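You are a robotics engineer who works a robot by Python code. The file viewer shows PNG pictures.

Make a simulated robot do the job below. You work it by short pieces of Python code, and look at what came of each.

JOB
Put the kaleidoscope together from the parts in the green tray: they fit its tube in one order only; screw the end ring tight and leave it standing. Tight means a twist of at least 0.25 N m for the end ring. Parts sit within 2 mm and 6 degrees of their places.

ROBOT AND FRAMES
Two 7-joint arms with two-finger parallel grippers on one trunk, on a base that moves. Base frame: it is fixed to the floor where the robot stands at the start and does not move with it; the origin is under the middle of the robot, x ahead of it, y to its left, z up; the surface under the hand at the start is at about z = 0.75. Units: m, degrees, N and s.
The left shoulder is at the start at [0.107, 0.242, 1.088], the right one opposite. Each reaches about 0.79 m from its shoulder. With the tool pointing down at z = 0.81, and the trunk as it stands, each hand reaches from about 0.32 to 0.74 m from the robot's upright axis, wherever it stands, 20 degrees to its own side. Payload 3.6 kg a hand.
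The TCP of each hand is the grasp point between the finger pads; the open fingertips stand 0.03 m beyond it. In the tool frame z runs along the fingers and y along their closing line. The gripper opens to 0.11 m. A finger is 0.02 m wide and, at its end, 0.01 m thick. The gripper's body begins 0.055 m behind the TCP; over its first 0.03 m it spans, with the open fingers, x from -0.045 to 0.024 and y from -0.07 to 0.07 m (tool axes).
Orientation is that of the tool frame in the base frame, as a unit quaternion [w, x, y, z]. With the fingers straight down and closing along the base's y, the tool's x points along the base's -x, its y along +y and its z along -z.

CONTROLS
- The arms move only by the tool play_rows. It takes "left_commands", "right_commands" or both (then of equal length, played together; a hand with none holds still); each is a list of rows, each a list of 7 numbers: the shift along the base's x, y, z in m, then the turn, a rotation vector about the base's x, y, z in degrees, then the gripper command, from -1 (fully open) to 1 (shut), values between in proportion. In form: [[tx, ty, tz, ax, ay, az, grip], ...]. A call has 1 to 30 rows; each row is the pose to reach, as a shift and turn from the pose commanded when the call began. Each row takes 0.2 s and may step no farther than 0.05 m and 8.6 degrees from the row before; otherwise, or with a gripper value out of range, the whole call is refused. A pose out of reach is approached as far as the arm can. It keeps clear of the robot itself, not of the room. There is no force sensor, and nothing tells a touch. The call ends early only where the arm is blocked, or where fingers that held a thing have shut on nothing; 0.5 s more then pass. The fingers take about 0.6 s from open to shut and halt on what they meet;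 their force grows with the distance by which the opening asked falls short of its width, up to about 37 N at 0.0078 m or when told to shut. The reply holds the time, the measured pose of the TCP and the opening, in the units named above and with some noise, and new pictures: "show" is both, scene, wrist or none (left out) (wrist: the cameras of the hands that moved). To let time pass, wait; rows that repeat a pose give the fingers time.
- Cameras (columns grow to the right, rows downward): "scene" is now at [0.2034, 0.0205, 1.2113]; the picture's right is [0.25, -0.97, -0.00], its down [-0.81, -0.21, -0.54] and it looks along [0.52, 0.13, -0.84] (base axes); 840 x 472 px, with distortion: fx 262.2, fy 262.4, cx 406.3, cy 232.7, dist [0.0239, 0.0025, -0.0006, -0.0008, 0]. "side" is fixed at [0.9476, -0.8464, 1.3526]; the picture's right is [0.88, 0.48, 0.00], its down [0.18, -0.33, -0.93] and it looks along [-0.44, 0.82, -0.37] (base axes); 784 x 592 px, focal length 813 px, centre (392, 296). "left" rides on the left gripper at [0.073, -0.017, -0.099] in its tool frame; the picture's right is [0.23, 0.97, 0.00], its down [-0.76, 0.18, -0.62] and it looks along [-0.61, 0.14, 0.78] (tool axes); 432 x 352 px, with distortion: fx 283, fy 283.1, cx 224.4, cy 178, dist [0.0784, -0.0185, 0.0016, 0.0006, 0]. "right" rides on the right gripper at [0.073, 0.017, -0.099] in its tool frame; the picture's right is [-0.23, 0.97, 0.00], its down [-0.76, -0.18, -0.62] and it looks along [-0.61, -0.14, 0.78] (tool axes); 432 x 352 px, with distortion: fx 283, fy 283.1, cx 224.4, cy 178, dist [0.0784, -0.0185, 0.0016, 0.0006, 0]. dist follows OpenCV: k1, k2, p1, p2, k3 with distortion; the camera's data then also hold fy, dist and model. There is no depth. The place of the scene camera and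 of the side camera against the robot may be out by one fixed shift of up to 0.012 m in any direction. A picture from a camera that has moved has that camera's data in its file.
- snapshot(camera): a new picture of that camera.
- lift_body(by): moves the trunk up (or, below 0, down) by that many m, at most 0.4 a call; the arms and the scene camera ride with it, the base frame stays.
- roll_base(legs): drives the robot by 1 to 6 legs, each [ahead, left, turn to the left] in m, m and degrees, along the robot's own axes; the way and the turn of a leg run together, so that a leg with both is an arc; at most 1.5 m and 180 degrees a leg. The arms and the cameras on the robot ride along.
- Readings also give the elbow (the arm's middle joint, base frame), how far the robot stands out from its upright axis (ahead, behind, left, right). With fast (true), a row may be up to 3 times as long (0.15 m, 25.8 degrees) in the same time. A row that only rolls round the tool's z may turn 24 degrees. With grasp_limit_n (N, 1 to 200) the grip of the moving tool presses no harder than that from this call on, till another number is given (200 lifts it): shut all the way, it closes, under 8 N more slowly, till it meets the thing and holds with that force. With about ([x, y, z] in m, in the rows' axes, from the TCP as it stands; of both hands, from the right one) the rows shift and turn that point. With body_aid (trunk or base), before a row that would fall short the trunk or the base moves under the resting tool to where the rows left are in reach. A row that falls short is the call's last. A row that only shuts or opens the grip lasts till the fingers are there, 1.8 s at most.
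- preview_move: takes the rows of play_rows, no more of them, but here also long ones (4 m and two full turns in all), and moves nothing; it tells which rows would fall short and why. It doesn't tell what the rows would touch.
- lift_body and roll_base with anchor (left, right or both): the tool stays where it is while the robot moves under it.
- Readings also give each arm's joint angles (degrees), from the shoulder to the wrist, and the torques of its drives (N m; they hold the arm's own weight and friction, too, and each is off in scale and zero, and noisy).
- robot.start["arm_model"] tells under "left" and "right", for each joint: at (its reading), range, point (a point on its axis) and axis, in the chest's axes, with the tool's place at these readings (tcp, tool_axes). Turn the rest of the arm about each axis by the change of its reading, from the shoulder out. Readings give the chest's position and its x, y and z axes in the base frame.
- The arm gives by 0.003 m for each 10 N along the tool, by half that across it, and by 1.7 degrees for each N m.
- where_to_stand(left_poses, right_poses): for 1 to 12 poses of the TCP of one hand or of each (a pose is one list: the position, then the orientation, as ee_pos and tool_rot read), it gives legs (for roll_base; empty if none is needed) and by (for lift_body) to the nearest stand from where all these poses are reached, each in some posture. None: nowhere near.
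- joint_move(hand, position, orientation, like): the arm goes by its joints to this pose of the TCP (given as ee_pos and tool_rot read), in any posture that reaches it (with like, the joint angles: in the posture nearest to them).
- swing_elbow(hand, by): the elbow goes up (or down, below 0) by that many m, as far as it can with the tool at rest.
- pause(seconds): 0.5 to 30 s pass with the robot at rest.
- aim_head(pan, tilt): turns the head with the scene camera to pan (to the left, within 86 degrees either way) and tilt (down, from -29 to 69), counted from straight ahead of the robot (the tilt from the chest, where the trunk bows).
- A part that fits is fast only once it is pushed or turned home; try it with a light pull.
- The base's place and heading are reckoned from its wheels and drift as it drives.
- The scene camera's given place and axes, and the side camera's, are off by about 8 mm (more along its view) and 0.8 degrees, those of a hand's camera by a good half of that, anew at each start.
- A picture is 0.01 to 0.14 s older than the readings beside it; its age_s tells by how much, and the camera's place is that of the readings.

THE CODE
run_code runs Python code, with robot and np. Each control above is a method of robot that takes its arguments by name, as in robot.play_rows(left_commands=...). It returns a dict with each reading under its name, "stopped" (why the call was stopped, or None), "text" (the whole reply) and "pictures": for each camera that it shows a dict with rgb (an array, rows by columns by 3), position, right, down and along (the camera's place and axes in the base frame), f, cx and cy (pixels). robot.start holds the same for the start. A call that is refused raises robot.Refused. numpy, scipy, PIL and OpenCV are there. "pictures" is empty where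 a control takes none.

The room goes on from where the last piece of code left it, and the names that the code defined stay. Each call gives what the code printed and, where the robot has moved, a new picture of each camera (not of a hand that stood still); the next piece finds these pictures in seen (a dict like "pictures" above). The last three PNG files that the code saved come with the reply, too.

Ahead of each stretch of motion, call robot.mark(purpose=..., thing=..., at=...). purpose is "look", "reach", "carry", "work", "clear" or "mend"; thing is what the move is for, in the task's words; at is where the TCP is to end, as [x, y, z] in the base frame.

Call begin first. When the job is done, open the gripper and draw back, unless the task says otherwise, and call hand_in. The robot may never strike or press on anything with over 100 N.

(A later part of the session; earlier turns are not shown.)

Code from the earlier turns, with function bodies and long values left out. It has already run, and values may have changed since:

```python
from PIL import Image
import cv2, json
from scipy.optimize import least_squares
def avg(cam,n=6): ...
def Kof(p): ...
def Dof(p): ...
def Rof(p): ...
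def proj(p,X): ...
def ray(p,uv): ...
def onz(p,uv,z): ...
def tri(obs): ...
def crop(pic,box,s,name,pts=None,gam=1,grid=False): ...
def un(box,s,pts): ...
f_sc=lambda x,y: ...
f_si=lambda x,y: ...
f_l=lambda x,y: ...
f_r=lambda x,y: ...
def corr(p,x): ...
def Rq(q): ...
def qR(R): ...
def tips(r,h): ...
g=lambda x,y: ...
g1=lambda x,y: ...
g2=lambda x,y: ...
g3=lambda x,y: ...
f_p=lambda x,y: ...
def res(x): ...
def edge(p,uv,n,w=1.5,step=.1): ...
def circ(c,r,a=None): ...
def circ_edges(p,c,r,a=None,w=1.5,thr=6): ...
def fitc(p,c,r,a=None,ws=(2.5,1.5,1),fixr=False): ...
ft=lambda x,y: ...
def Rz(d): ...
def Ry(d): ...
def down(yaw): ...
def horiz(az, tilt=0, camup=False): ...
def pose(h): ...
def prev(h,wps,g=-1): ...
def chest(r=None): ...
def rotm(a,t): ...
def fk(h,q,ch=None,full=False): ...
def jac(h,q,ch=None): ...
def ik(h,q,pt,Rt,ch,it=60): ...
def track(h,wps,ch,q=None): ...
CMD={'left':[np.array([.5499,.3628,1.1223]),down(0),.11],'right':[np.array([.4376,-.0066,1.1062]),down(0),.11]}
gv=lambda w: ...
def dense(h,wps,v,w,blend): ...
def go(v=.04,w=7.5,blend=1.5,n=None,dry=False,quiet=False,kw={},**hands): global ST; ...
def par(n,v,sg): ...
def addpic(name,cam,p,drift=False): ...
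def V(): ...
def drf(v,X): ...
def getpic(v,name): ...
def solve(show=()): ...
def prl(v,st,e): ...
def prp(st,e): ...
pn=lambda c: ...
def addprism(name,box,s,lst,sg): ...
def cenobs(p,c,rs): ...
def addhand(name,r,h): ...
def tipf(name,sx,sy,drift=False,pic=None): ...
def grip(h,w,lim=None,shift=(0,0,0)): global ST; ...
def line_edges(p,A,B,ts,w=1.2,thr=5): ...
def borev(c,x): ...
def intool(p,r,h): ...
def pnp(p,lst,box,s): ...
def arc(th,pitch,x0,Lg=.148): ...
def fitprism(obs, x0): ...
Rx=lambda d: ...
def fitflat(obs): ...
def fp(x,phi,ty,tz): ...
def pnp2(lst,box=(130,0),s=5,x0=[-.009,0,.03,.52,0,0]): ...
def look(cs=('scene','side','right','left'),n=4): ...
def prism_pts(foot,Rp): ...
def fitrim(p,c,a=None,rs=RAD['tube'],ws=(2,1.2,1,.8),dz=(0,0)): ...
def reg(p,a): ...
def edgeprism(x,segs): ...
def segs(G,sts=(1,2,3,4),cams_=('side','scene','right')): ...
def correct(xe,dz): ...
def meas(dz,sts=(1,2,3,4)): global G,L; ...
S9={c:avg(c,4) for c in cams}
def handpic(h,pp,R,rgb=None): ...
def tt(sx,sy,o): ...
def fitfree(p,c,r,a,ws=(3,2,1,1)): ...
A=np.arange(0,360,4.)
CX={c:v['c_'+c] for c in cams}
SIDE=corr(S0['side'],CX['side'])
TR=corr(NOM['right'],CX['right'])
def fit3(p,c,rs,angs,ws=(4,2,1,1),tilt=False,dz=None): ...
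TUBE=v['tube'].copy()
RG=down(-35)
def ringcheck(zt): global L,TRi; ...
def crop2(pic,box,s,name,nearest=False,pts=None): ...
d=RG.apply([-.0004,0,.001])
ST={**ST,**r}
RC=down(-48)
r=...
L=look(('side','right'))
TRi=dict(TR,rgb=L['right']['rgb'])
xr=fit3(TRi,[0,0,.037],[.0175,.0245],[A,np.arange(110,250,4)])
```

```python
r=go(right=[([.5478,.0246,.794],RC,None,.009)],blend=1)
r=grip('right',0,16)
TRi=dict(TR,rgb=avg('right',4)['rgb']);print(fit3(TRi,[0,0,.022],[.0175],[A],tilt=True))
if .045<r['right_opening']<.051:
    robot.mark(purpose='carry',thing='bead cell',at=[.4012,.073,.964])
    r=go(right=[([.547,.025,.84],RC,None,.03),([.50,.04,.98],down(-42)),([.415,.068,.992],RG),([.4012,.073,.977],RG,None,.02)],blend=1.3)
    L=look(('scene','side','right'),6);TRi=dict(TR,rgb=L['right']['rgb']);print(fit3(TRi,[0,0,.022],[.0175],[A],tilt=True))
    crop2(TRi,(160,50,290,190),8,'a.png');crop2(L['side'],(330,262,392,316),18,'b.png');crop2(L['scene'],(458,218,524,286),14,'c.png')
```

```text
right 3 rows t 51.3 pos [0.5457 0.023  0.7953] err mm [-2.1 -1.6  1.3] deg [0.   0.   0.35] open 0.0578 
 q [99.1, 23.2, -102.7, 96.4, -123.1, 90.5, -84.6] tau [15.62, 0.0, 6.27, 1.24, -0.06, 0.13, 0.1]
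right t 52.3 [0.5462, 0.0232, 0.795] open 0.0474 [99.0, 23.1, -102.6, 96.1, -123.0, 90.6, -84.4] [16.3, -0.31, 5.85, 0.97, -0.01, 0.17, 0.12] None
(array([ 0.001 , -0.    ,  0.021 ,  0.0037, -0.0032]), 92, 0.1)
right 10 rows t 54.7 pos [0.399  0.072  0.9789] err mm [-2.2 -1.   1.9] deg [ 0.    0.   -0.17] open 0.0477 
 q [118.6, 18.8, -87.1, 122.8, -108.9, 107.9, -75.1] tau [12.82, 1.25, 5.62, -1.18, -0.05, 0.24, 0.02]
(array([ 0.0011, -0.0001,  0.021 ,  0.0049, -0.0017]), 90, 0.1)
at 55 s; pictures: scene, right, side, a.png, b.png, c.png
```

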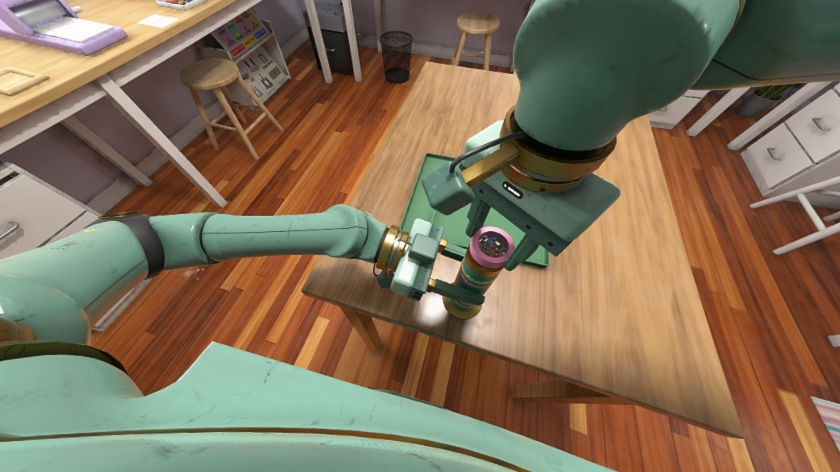

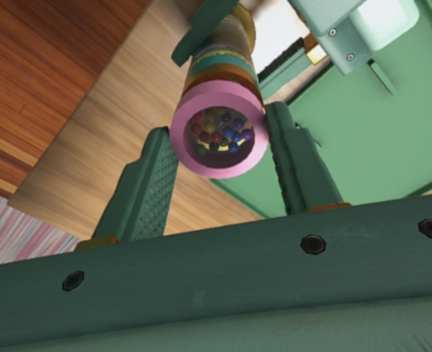

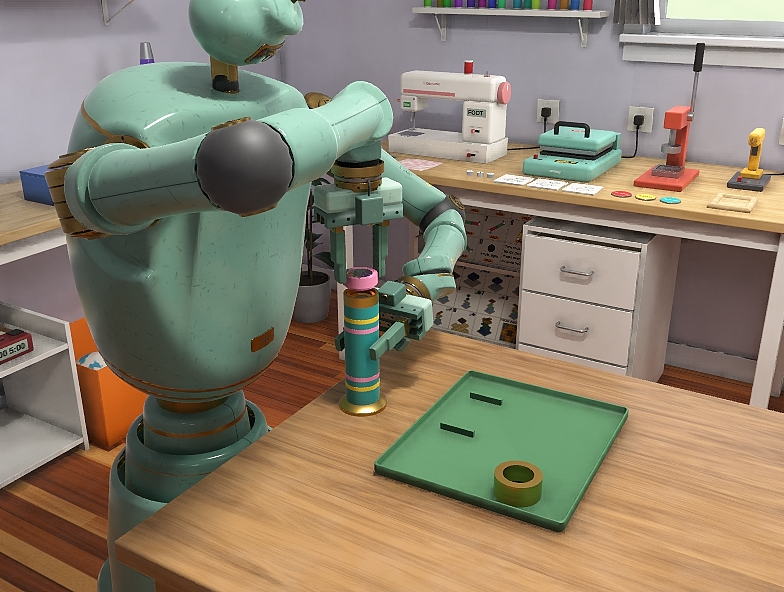

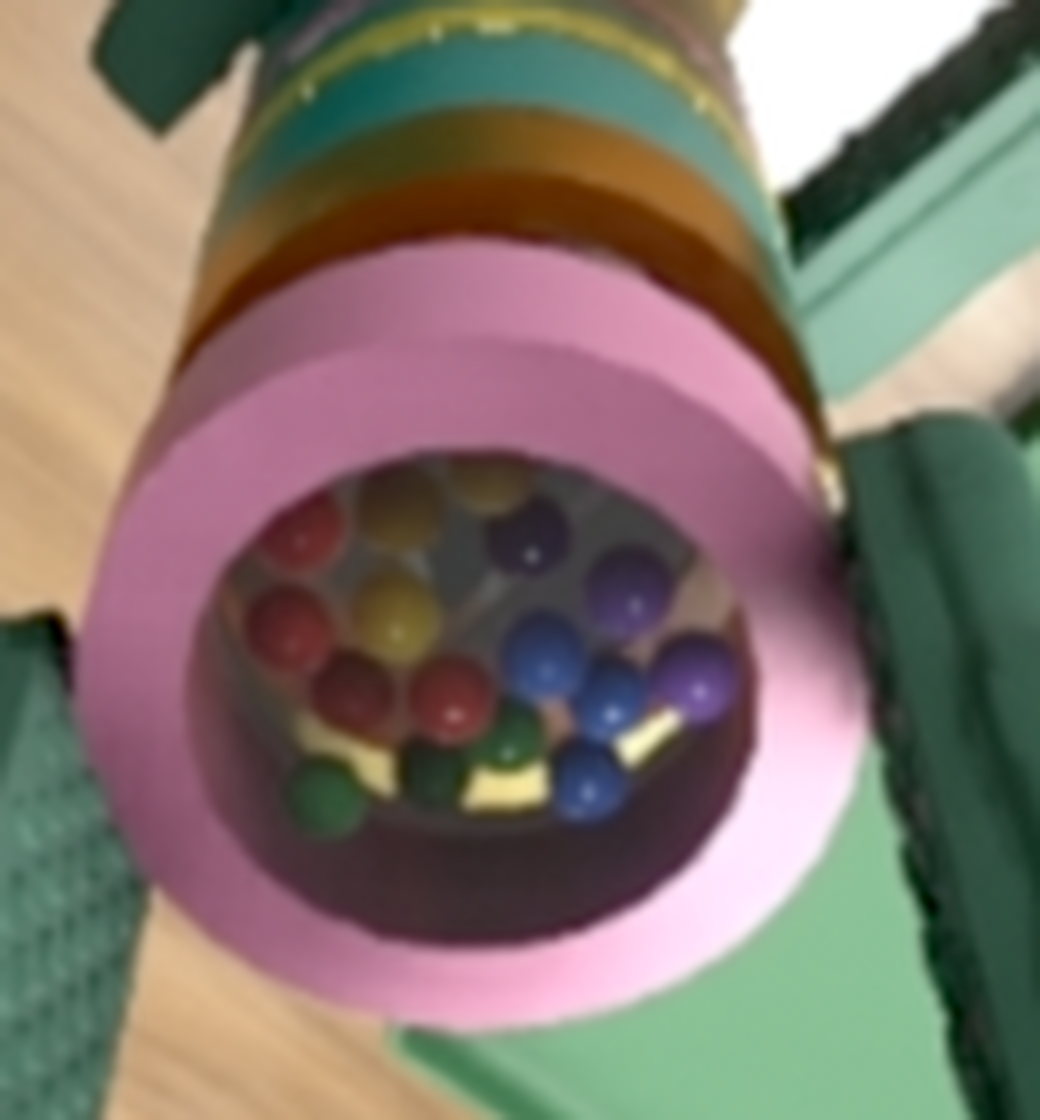

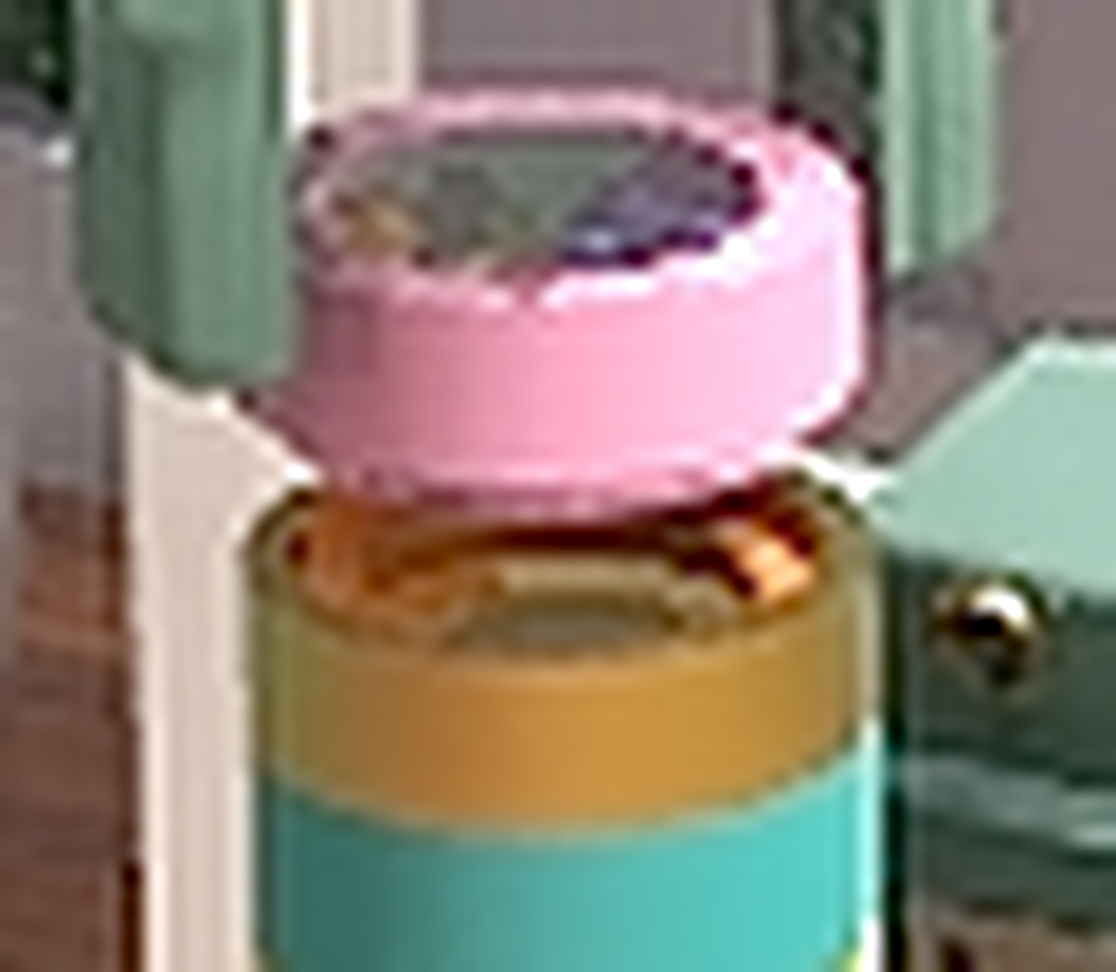

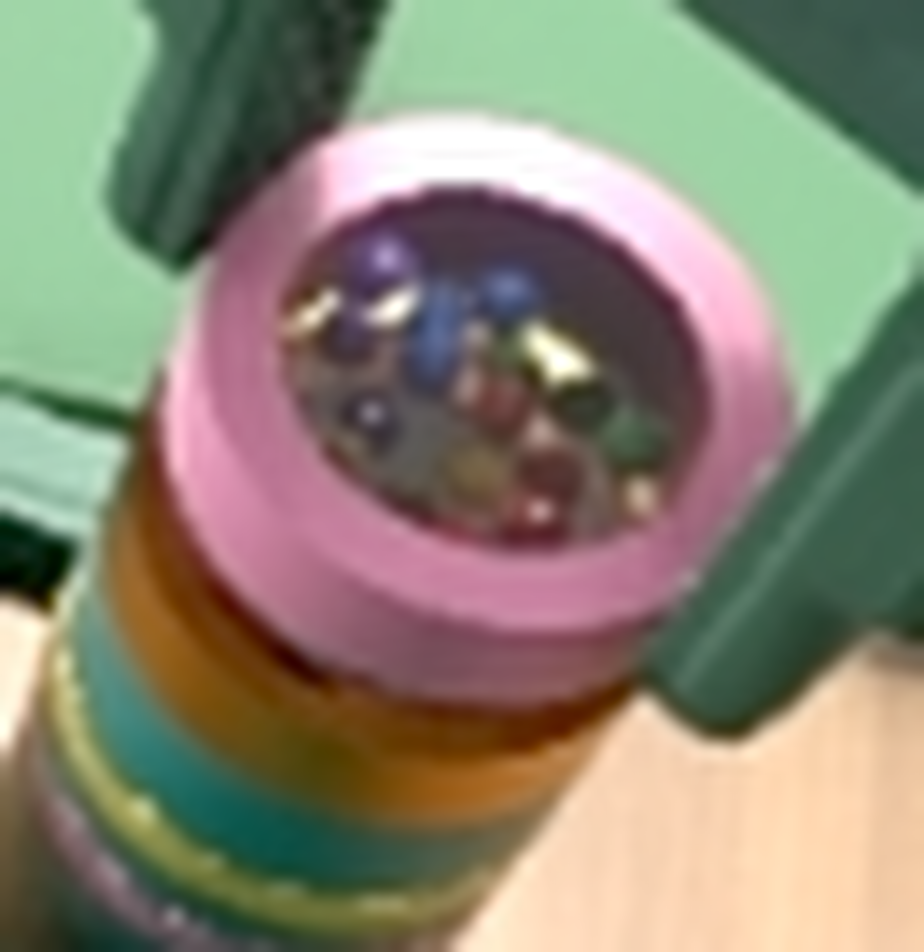

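```python
def offset(ct,rs,dz0,R,arim=np.arange(-55,55,3.),aside=np.arange(-110,170,4.)):
    sd=dict(SIDE,rgb=L['side']['rgb'])
    b0=fitc(SIDE,TUBE-[0,0,.0135],.025,np.arange(-130,12,3.),(1.2,1),True)[0];b1=fitc(sd,TUBE-[0,0,.0135],.025,np.arange(-130,12,3.),(1.2,1),True)[0]
    t0=np.r_[fitrim(SIDE,TUBE)[0][:2]+(b1-b0)[:2],TUBE[2]];print('tube in side',t0,(b1-b0)[:2])
    xs=fitrim(sd,TUBE+[0,0,dz0],aside,rs,ws=(1.3,1,1,.8));print(xs);uvs=proj(sd,np.r_[xs[0][:2],TUBE[2]+dz0])[0]
    z=ct[2]+dz0
    xo=fitc(TRi,[0,0,z],.0248,arim,(3,1.5,1,1),True);xb=fitc(TRi,[0,0,z+.0125],.0248,arim,(3,1.5,1,1),True);print(xo,xb)
    uvh=proj(TRi,np.r_[xo[0][:2],z])[0]
    s_=least_squares(lambda d:np.r_[(proj(TRi,ct+d)[0]-uvh),proj(sd,t0-R.apply(d))[0]-uvs],[0,0,dz0],x_scale=.001)
    print('rim - part top, tool mm',s_.x*1e3,'world',R.apply(s_.x)*1e3,s_.fun);return R.apply(s_.x)
d=offset(np.array([.0011,-.0001,.021]),(.0245,.0175),.030,RG)
print(fitrim(L['scene'],TUBE-[0,0,.0125],np.arange(110,220,3.),rs=(.0248,),ws=(1,1,.8)),fitrim(L['scene'],TUBE-d,None,(.0245,.0175),ws=(1,1,.8)))
print(fitrim(corr(S9['scene'],CX['scene']),TUBE-[0,0,.0125],np.arange(110,220,3.),rs=(.0248,),ws=(1,1,.8)))
```

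```text
tube in side [0.4005 0.0715 0.9273] [-0.0005 -0.    ]
(array([ 0.4017,  0.068 , -0.    ]), 135, 0.12)
(array([-0.0011,  0.0007,  0.0248]), 29, 0.15) (array([-0.0008,  0.0009,  0.0248]), 28, 0.1)
rim - part top, tool mm [-1.3517  0.9322 28.2791] world [  1.6419  -0.0117 -28.2791] [-0.1962 -0.0338 -0.4828  0.0464]
(array([0.4002, 0.0717, 0.    ]), 38, 0.09) (array([ 0.3999,  0.0717, -0.0002]), 112, 0.16)
(array([ 0.3995,  0.0717, -0.    ]), 38, 0.11)
at 55 s; pictures: none, as the robot has not moved
```

```python
r=go(right=[(CMD['right'][0]+[.0016,0,-.008],RG,None,.005)],blend=.8)
L=look(('scene','side','right'),6);TRi=dict(TR,rgb=L['right']['rgb']);xr=fit3(TRi,[0,0,.022],[.0175],[A],tilt=True);print(xr)
d=offset(np.array([.0011,-.0001,.021]),(.0245,.0175),.020,RG)
print(fitrim(L['scene'],TUBE-[0,0,.0125],np.arange(110,220,3.),rs=(.0248,),ws=(1,1,.8))[0]+[.0012,-.0002,0],fitrim(L['scene'],TUBE-d,None,(.0245,.0175),ws=(1,1,.8)))
crop2(TRi,(160,50,290,190),7,'a.png');crop2(L['side'],(330,262,392,316),16,'b.png')
```

```text
right 3 rows t 55.6 pos [0.4022 0.0721 0.9705] err mm [-0.6 -0.9  1.5] deg [ 0.    0.   -0.17] open 0.0477 
 q [117.8, 19.0, -88.1, 123.0, -109.9, 107.1, -74.9] tau [13.16, 1.07, 5.61, -0.35, -0.06, 0.06, 0.19]
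(array([ 0.0011, -0.0001,  0.021 ,  0.0062, -0.0013]), 92, 0.1)
tube in side [0.4005 0.0715 0.9273] [-0.0005  0.0001]
(array([ 0.4016,  0.0722, -0.    ]), 132, 0.12)
(array([ 0.0013, -0.0002,  0.0248]), 36, 0.1) (array([ 0.0016, -0.0002,  0.0248]), 28, 0.1)
rim - part top, tool mm [ 0.2424 -0.2588 19.9787] world [ -0.347   -0.073  -19.9787] [-0.2582 -0.0441 -0.6673  0.0596]
[0.4015 0.0714 0.    ] (array([ 0.402 ,  0.0713, -0.0002]), 113, 0.14)
at 56 s; pictures: scene, right, side, a.png, b.png
```

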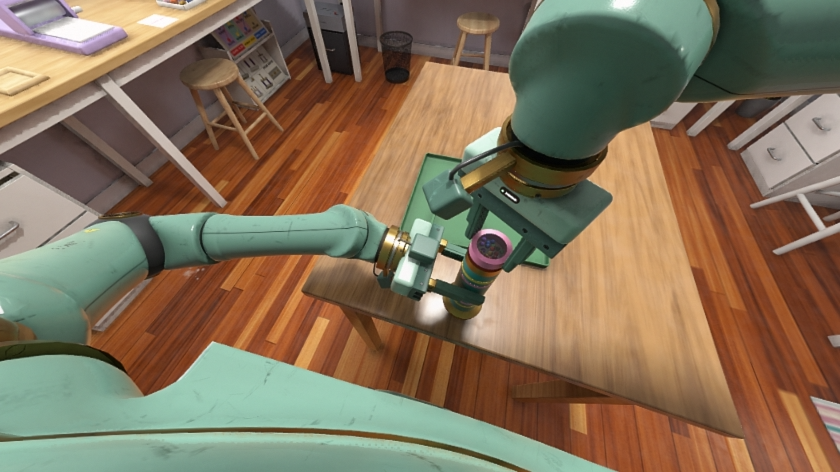

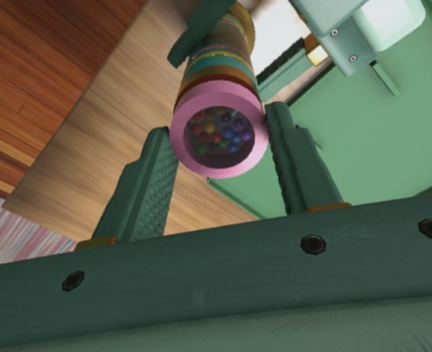

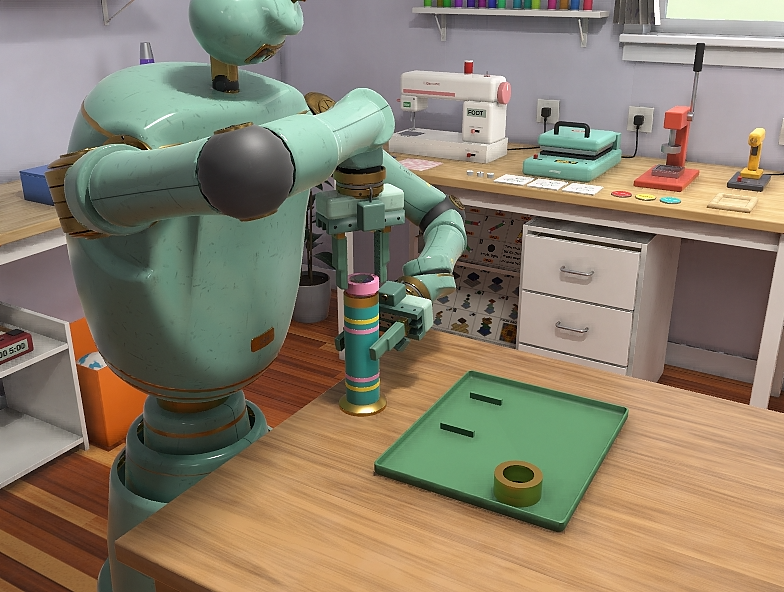

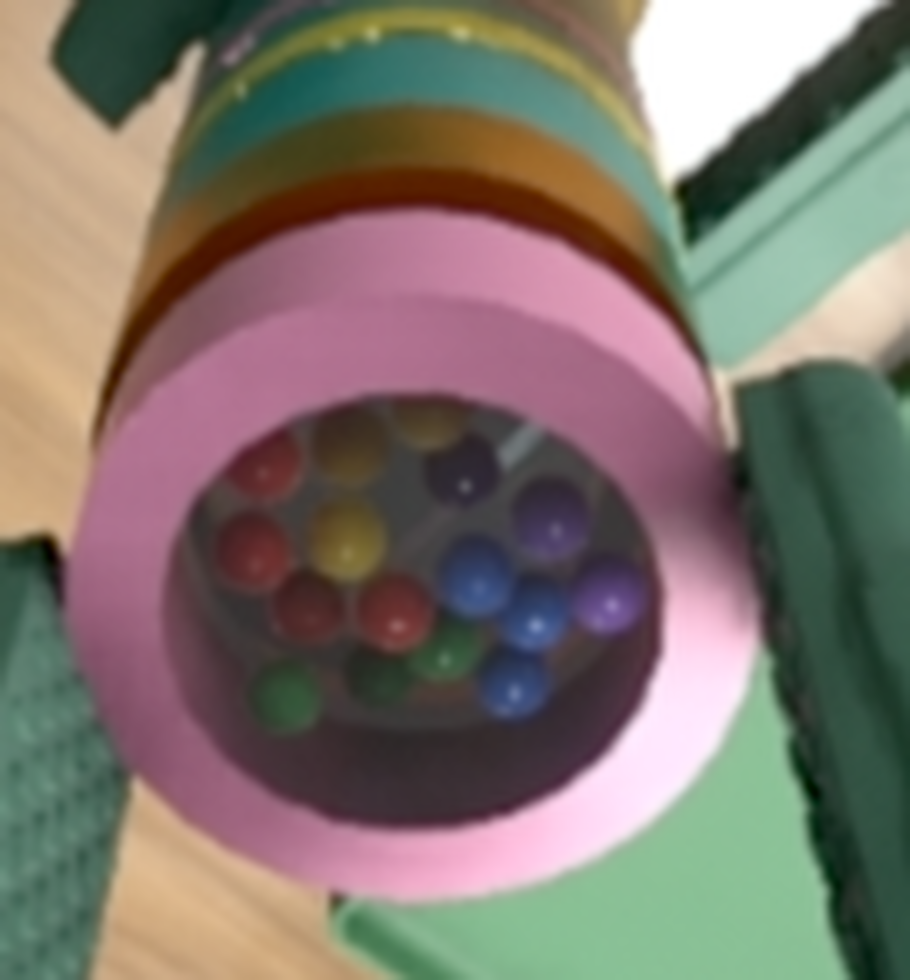

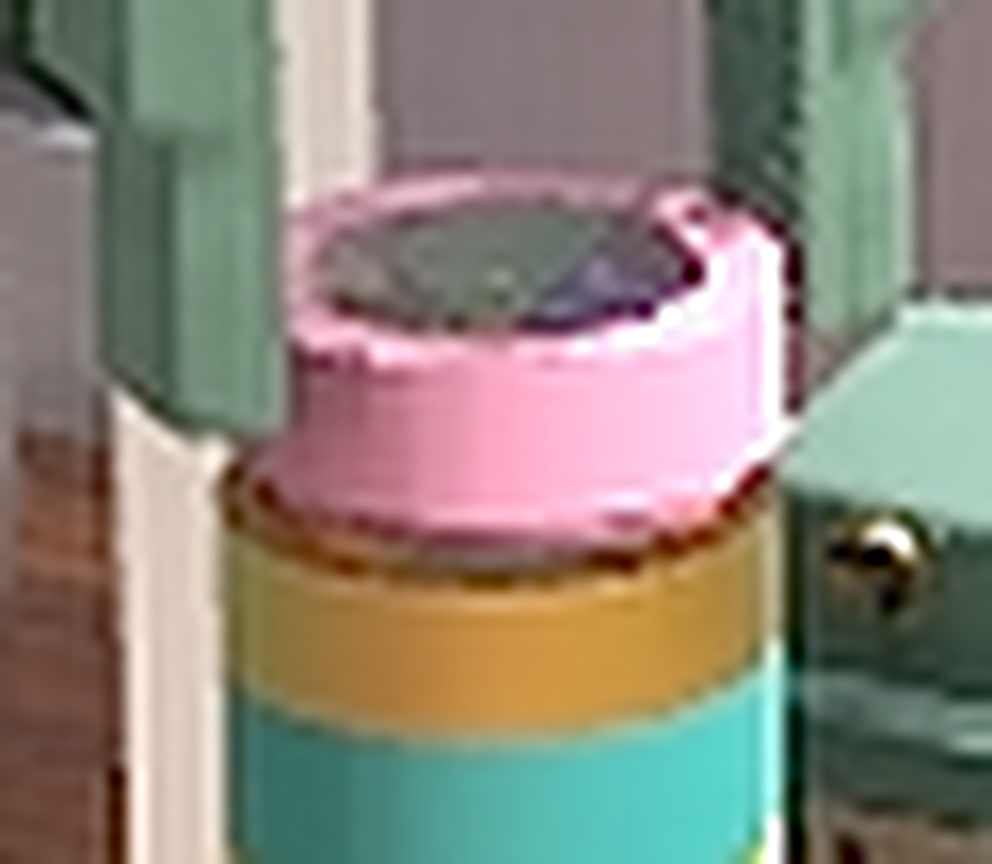

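```python
r=go(right=[(CMD['right'][0]+[-.0003,0,-.0068],RG,None,.003)],blend=.7)
L=look(('scene','side','right'),6);TRi=dict(TR,rgb=L['right']['rgb']);xr=fit3(TRi,[0,0,.022],[.0175],[A],tilt=True);print(xr)
d=offset(np.array([.0011,-.0001,.021]),(.0245,.0175),.0142,RG)
print(fitrim(L['scene'],TUBE-[0,0,.0125],np.arange(110,220,3.),rs=(.0248,),ws=(1,1,.8))[0]+[.0012,-.0002,0],fitrim(L['scene'],TUBE-d,None,(.0245,.0175),ws=(1,1,.8)))
crop2(TRi,(160,50,290,190),7,'a.png');crop2(L['side'],(330,262,392,316),16,'b.png');print(CMD['right'][0])
```

```text
right 3 rows t 56.5 pos [0.3994 0.0732 0.9642] err mm [-3.1  0.2  2. ] deg [ 0.03  0.11 -0.17] open 0.0475 
 q [117.1, 18.8, -88.7, 123.1, -110.4, 106.5, -74.5] tau [12.92, 0.49, 4.77, -1.19, -0.36, 0.02, 0.11]
(array([ 0.0012, -0.0001,  0.0209,  0.0037, -0.0058]), 92, 0.1)
tube in side [0.4005 0.0718 0.9273] [-0.0005  0.0003]
(array([0.4006, 0.0724, 0.0001]), 119, 0.16)
(array([ 0.0001, -0.0003,  0.0248]), 34, 0.2) (array([0.0006, 0.0001, 0.0248]), 26, 0.11)
rim - part top, tool mm [-0.8785 -0.2564 13.9914] world [  0.5726  -0.7139 -13.9914] [-0.1445 -0.0249 -0.384   0.0364]
[0.4016 0.0712 0.    ] (array([ 0.4012,  0.0716, -0.0003]), 112, 0.19)
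[0.4025 0.073  0.9622]
at 57 s; pictures: scene, right, side, a.png, b.png
```

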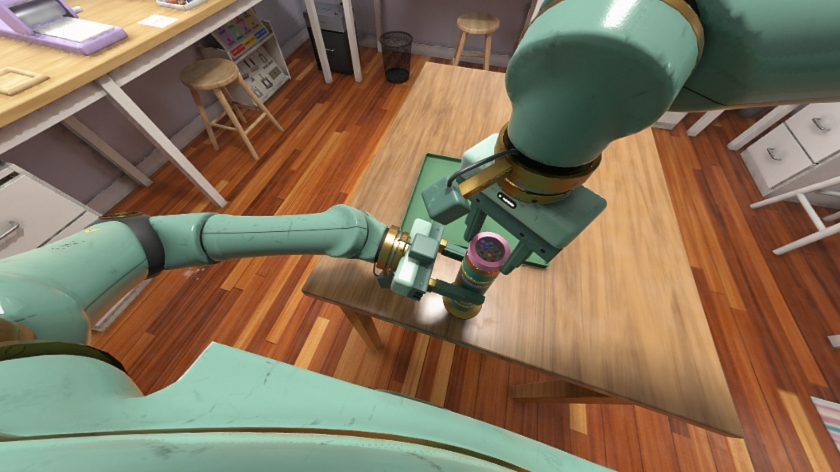

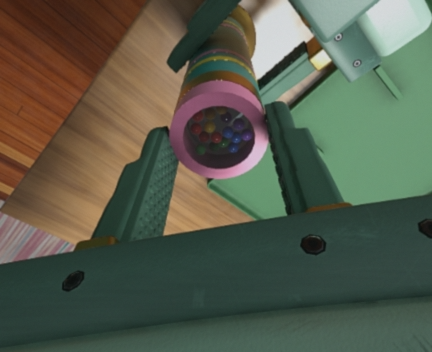

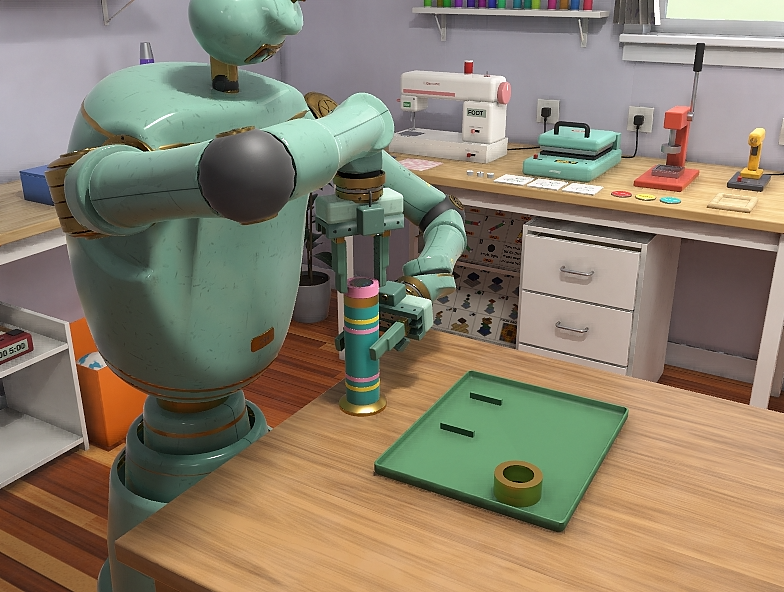

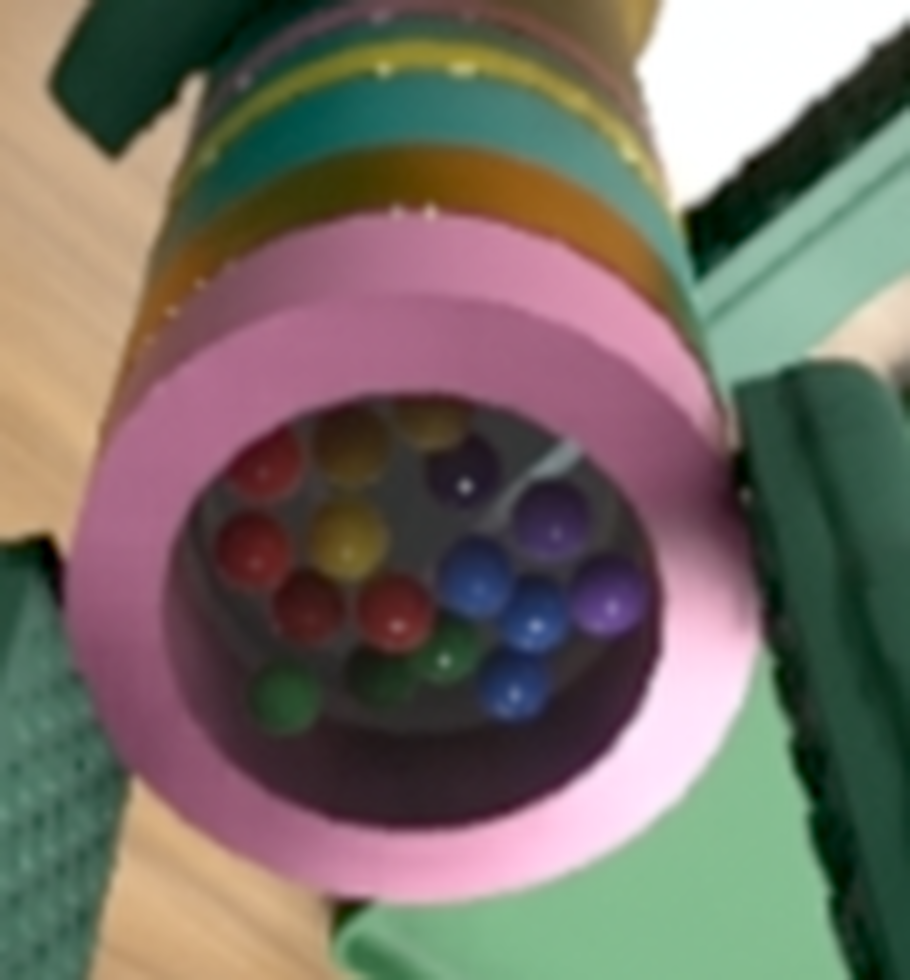

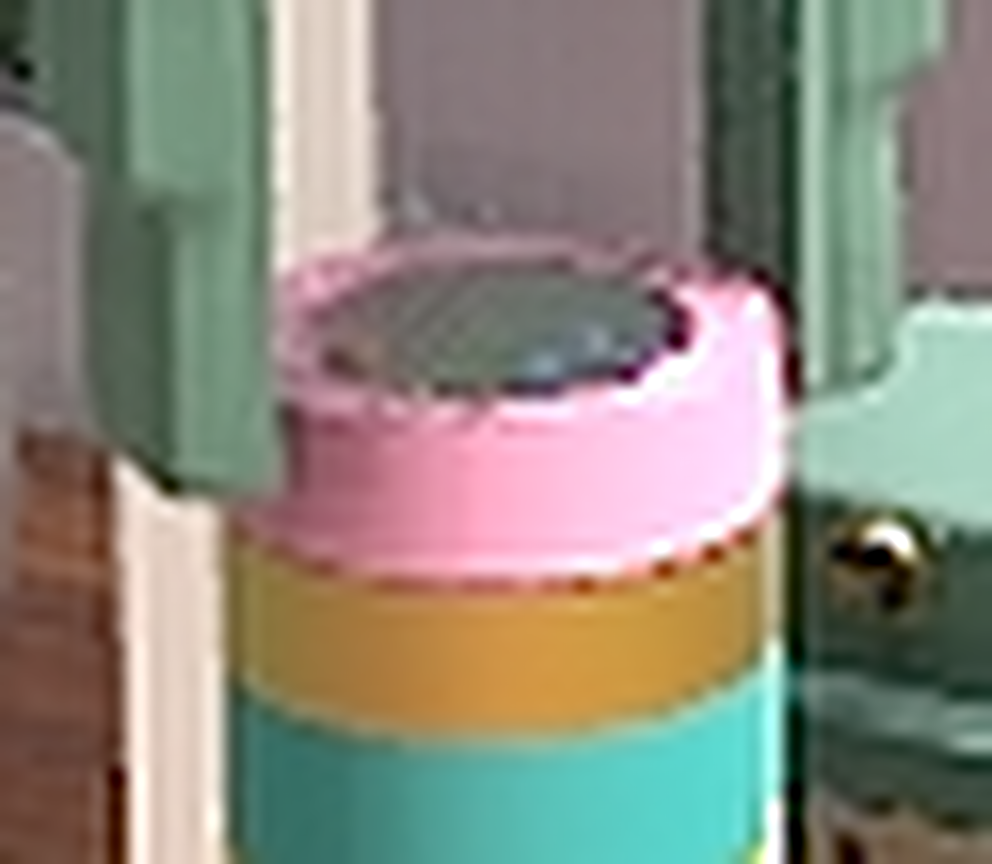

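```python
for tot in (90,-200,-235,-250):
    rows=[[0,0,0,0,0,float(a),1] for a in np.linspace(0,tot,13)[1:]];print(tot,robot.preview_move(right_commands=rows)['text'])
robot.mark(purpose='clear',thing='bead cell',at=[.407,.071,.99])
r=grip('right',.07)
L=look(('scene','side','right'),4);TRi=dict(TR,rgb=L['right']['rgb']);xr=fit3(TRi,[0,0,.022],[.0175],[A],tilt=True);print(xr)
d=offset(xr[0][:3],(.0245,.0175),.0142,RG)
robot.mark(purpose='reach',thing='end ring',at=[.681,-.032,.793])
RE=down(-25)
r=go(right=[([.407,.071,.99],RG,None,.022),([.50,.035,.985],down(-32)),([.681,-.032,.88],RE),([.681,-.032,.817],RE,None,.022)],blend=1.2)
L=look(('scene','side','right'));TRi=dict(TR,rgb=L['right']['rgb'])
xr=fit3(TRi,[0,0,.036],[.0186,.029],[A,np.arange(110,250,4)]);print(xr)
crop(TRi,(110,20,340,220),5,'a.png',proj(TRi,np.r_[circ(xr[0][:3],.029),[[sx*.01,sy*t,.05] for sx in(-1,1) for sy in(-1,1) for t in(.035,.045)]]),gam=.7)
crop2(L['scene'],(458,218,524,286),12,'c.png')
print(fitrim(L['scene'],TUBE-[0,0,.0125],np.arange(110,220,3.),rs=(.0248,),ws=(1,1,.8))[0]+[.0012,-.0002,0],fitrim(L['scene'],TUBE+[0,0,.014],None,(.0245,.0175),ws=(1,1,.8)))
```

```text
90 every row is in reach
-200 every row is in reach
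-235 every row is in reach
-250 every row is in reach
right t 57.1 [0.4022, 0.0728, 0.9627] open 0.0694 [117.0, 18.8, -88.8, 123.0, -110.4, 106.4, -74.5] [13.18, 1.97, 5.33, -0.49, -0.12, 0.19, 0.14] None
(array([ 0.0015, -0.0005,  0.0194, -0.002 , -0.0009]), 92, 0.09)
tube in side [0.4006 0.0715 0.9273] [-0.0004 -0.    ]
(array([0.4013, 0.0717, 0.    ]), 132, 0.17)
(array([ 0.0005, -0.0007,  0.0248]), 31, 0.19) (array([ 0.0009, -0.0002,  0.0248]), 27, 0.15)
rim - part top, tool mm [-0.6936 -0.2693 13.7869] world [  0.4138  -0.6184 -13.7869] [-0.1875 -0.0321 -0.5039  0.0462]
right 14 rows t 60.4 pos [ 0.6786 -0.0311  0.8182] err mm [-2.4  0.9  1.2] deg [ 0.11 -0.02 -0.18] open 0.0694 
 q [102.9, 16.5, -105.3, 60.2, -109.6, 90.4, -138.8] tau [19.41, 0.47, 5.07, 0.53, -0.14, 0.11, 0.12]
(array([ 0.0002, -0.0008,  0.0365,  0.    , -0.    ]), 126, 0.1)
[0.4014 0.0716 0.    ] (array([ 0.4011,  0.0718, -0.    ]), 121, 0.12)
at 60 s; pictures: scene, right, side, a.png, c.png
```

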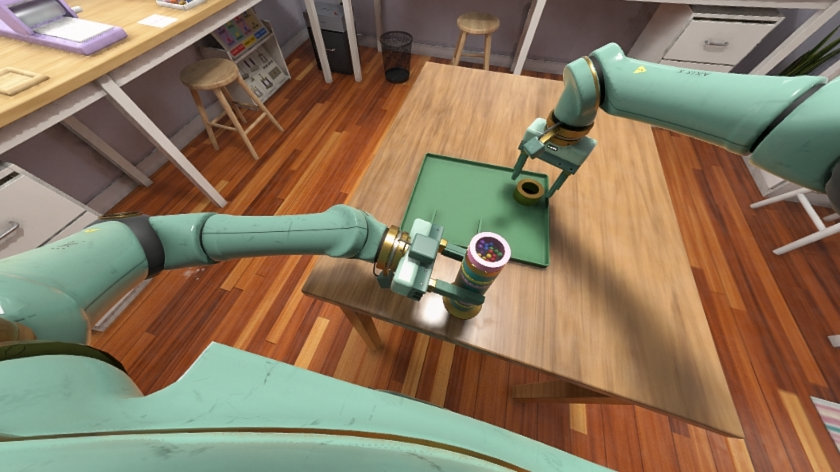

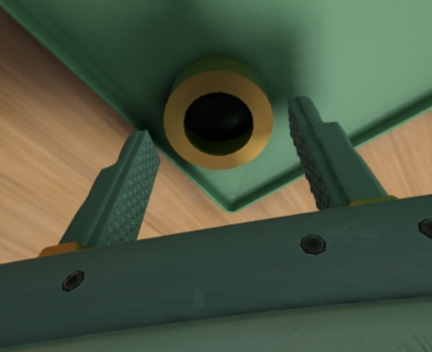

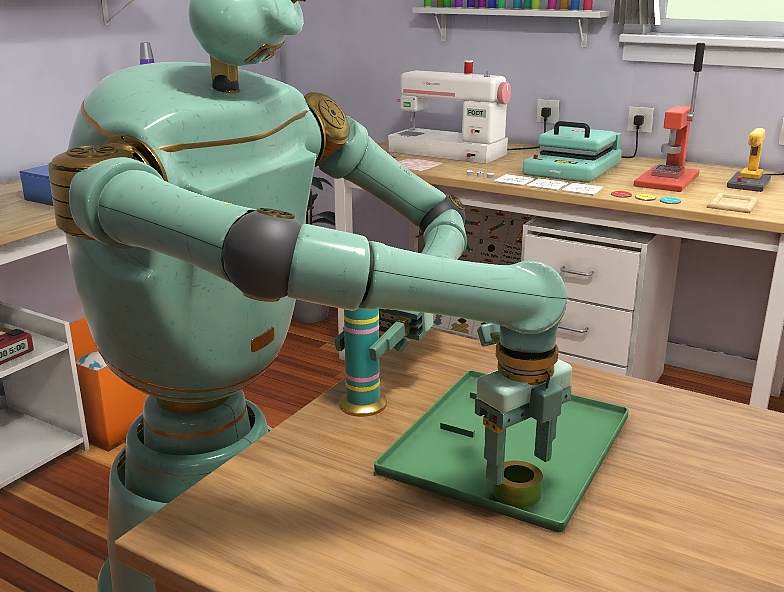

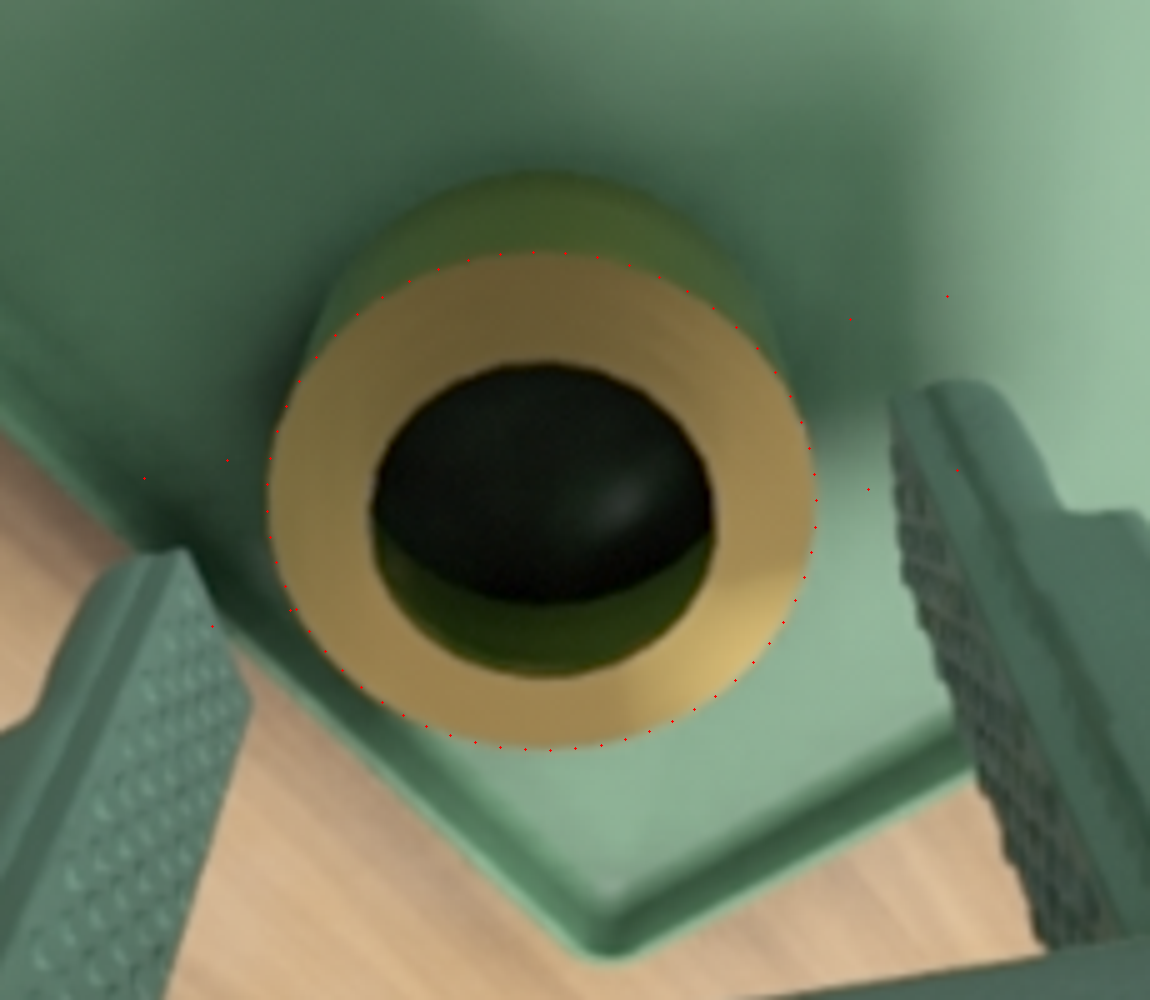

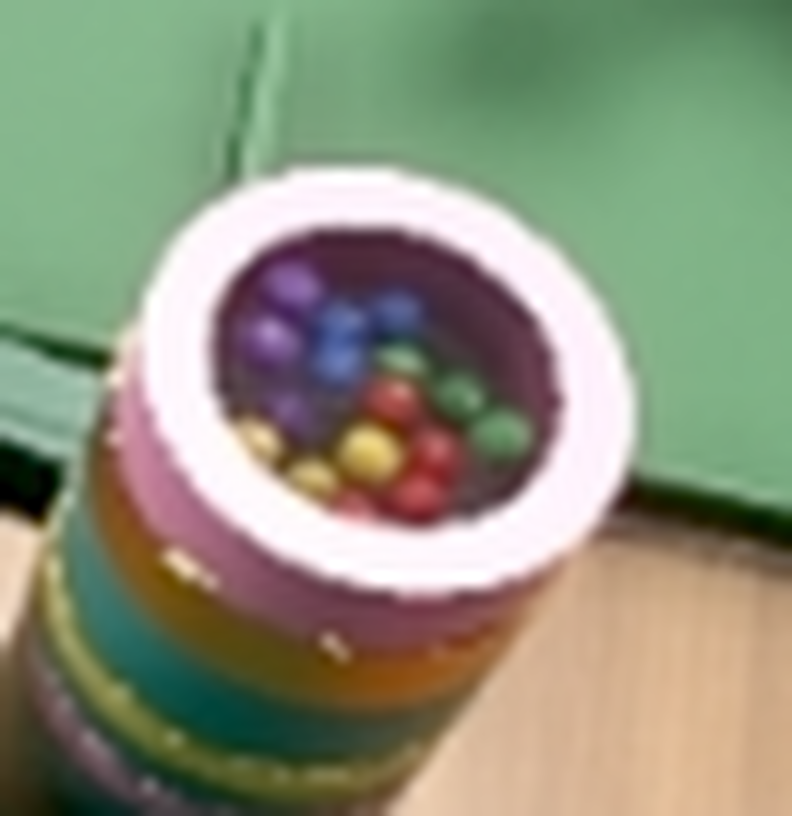

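```python
pe=CMD['right'][0]+RE.apply([.0002,-.0007,0])
r=go(right=[([pe[0],pe[1],.804],down(-28),.065,.012),([pe[0],pe[1],.794],down(-28),.065,.009)],blend=.8)
r=grip('right',0,13)
TRi=dict(TR,rgb=avg('right',4)['rgb']);print(fit3(TRi,[0,0,.0135],[.0186,.029],[A,np.arange(130,230,4)],tilt=True))
RS=down(50)
if .054<r['right_opening']<.06:
    robot.mark(purpose='carry',thing='end ring',at=[.4025,.073,.962])
    kw=dict(right=[([.677,-.031,.835],down(-27),None,.03),([.53,.02,.99],down(12)),([.42,.066,1.008],down(47)),([.4022,.073,.992],RS,None,.02)],blend=1.3,w=8)
    go(**kw,dry=True);r=go(**kw)
    L=look(('scene','side','right'),6);TRi=dict(TR,rgb=L['right']['rgb']);xr=fit3(TRi,[0,0,.0135],[.0186,.029],[A,np.arange(130,230,4)],tilt=True);print(xr)
    crop2(TRi,(150,45,300,205),7,'a.png');crop2(L['side'],(328,248,394,316),16,'b.png')
```

```text
right 3 rows t 61.3 pos [ 0.6786 -0.0332  0.7954] err mm [-1.9 -0.7  1.4] deg [0.14 0.08 0.46] open 0.0647 
 q [100.3, 15.9, -105.3, 58.5, -110.1, 88.2, -135.9] tau [19.08, 0.53, 4.47, 1.13, -0.04, 0.15, 0.28]
right t 62.3 [0.6789, -0.0327, 0.7955] open 0.0578 [100.3, 15.7, -105.3, 58.3, -110.1, 88.3, -135.6] [18.09, 1.19, 4.16, 0.4, -0.03, 0.26, 0.15] None
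(array([ 0.0008, -0.0002,  0.0133,  0.003 ,  0.0028]), 117, 0.1)
14 rows: every row is in reach
right 14 rows t 65.5 pos [0.4002 0.0718 0.9933] err mm [-2.  -1.2  1.3] deg [0.21 0.1  0.16] open 0.0574 
 q [126.2, 19.1, -91.9, 121.6, -100.3, 100.8, -160.3] tau [12.33, 1.7, 5.29, -1.33, -0.01, 0.06, 0.06]
(array([ 0.0012, -0.0001,  0.0128,  0.0036,  0.0054]), 103, 0.14)
at 66 s; pictures: scene, right, side, a.png, b.png
```

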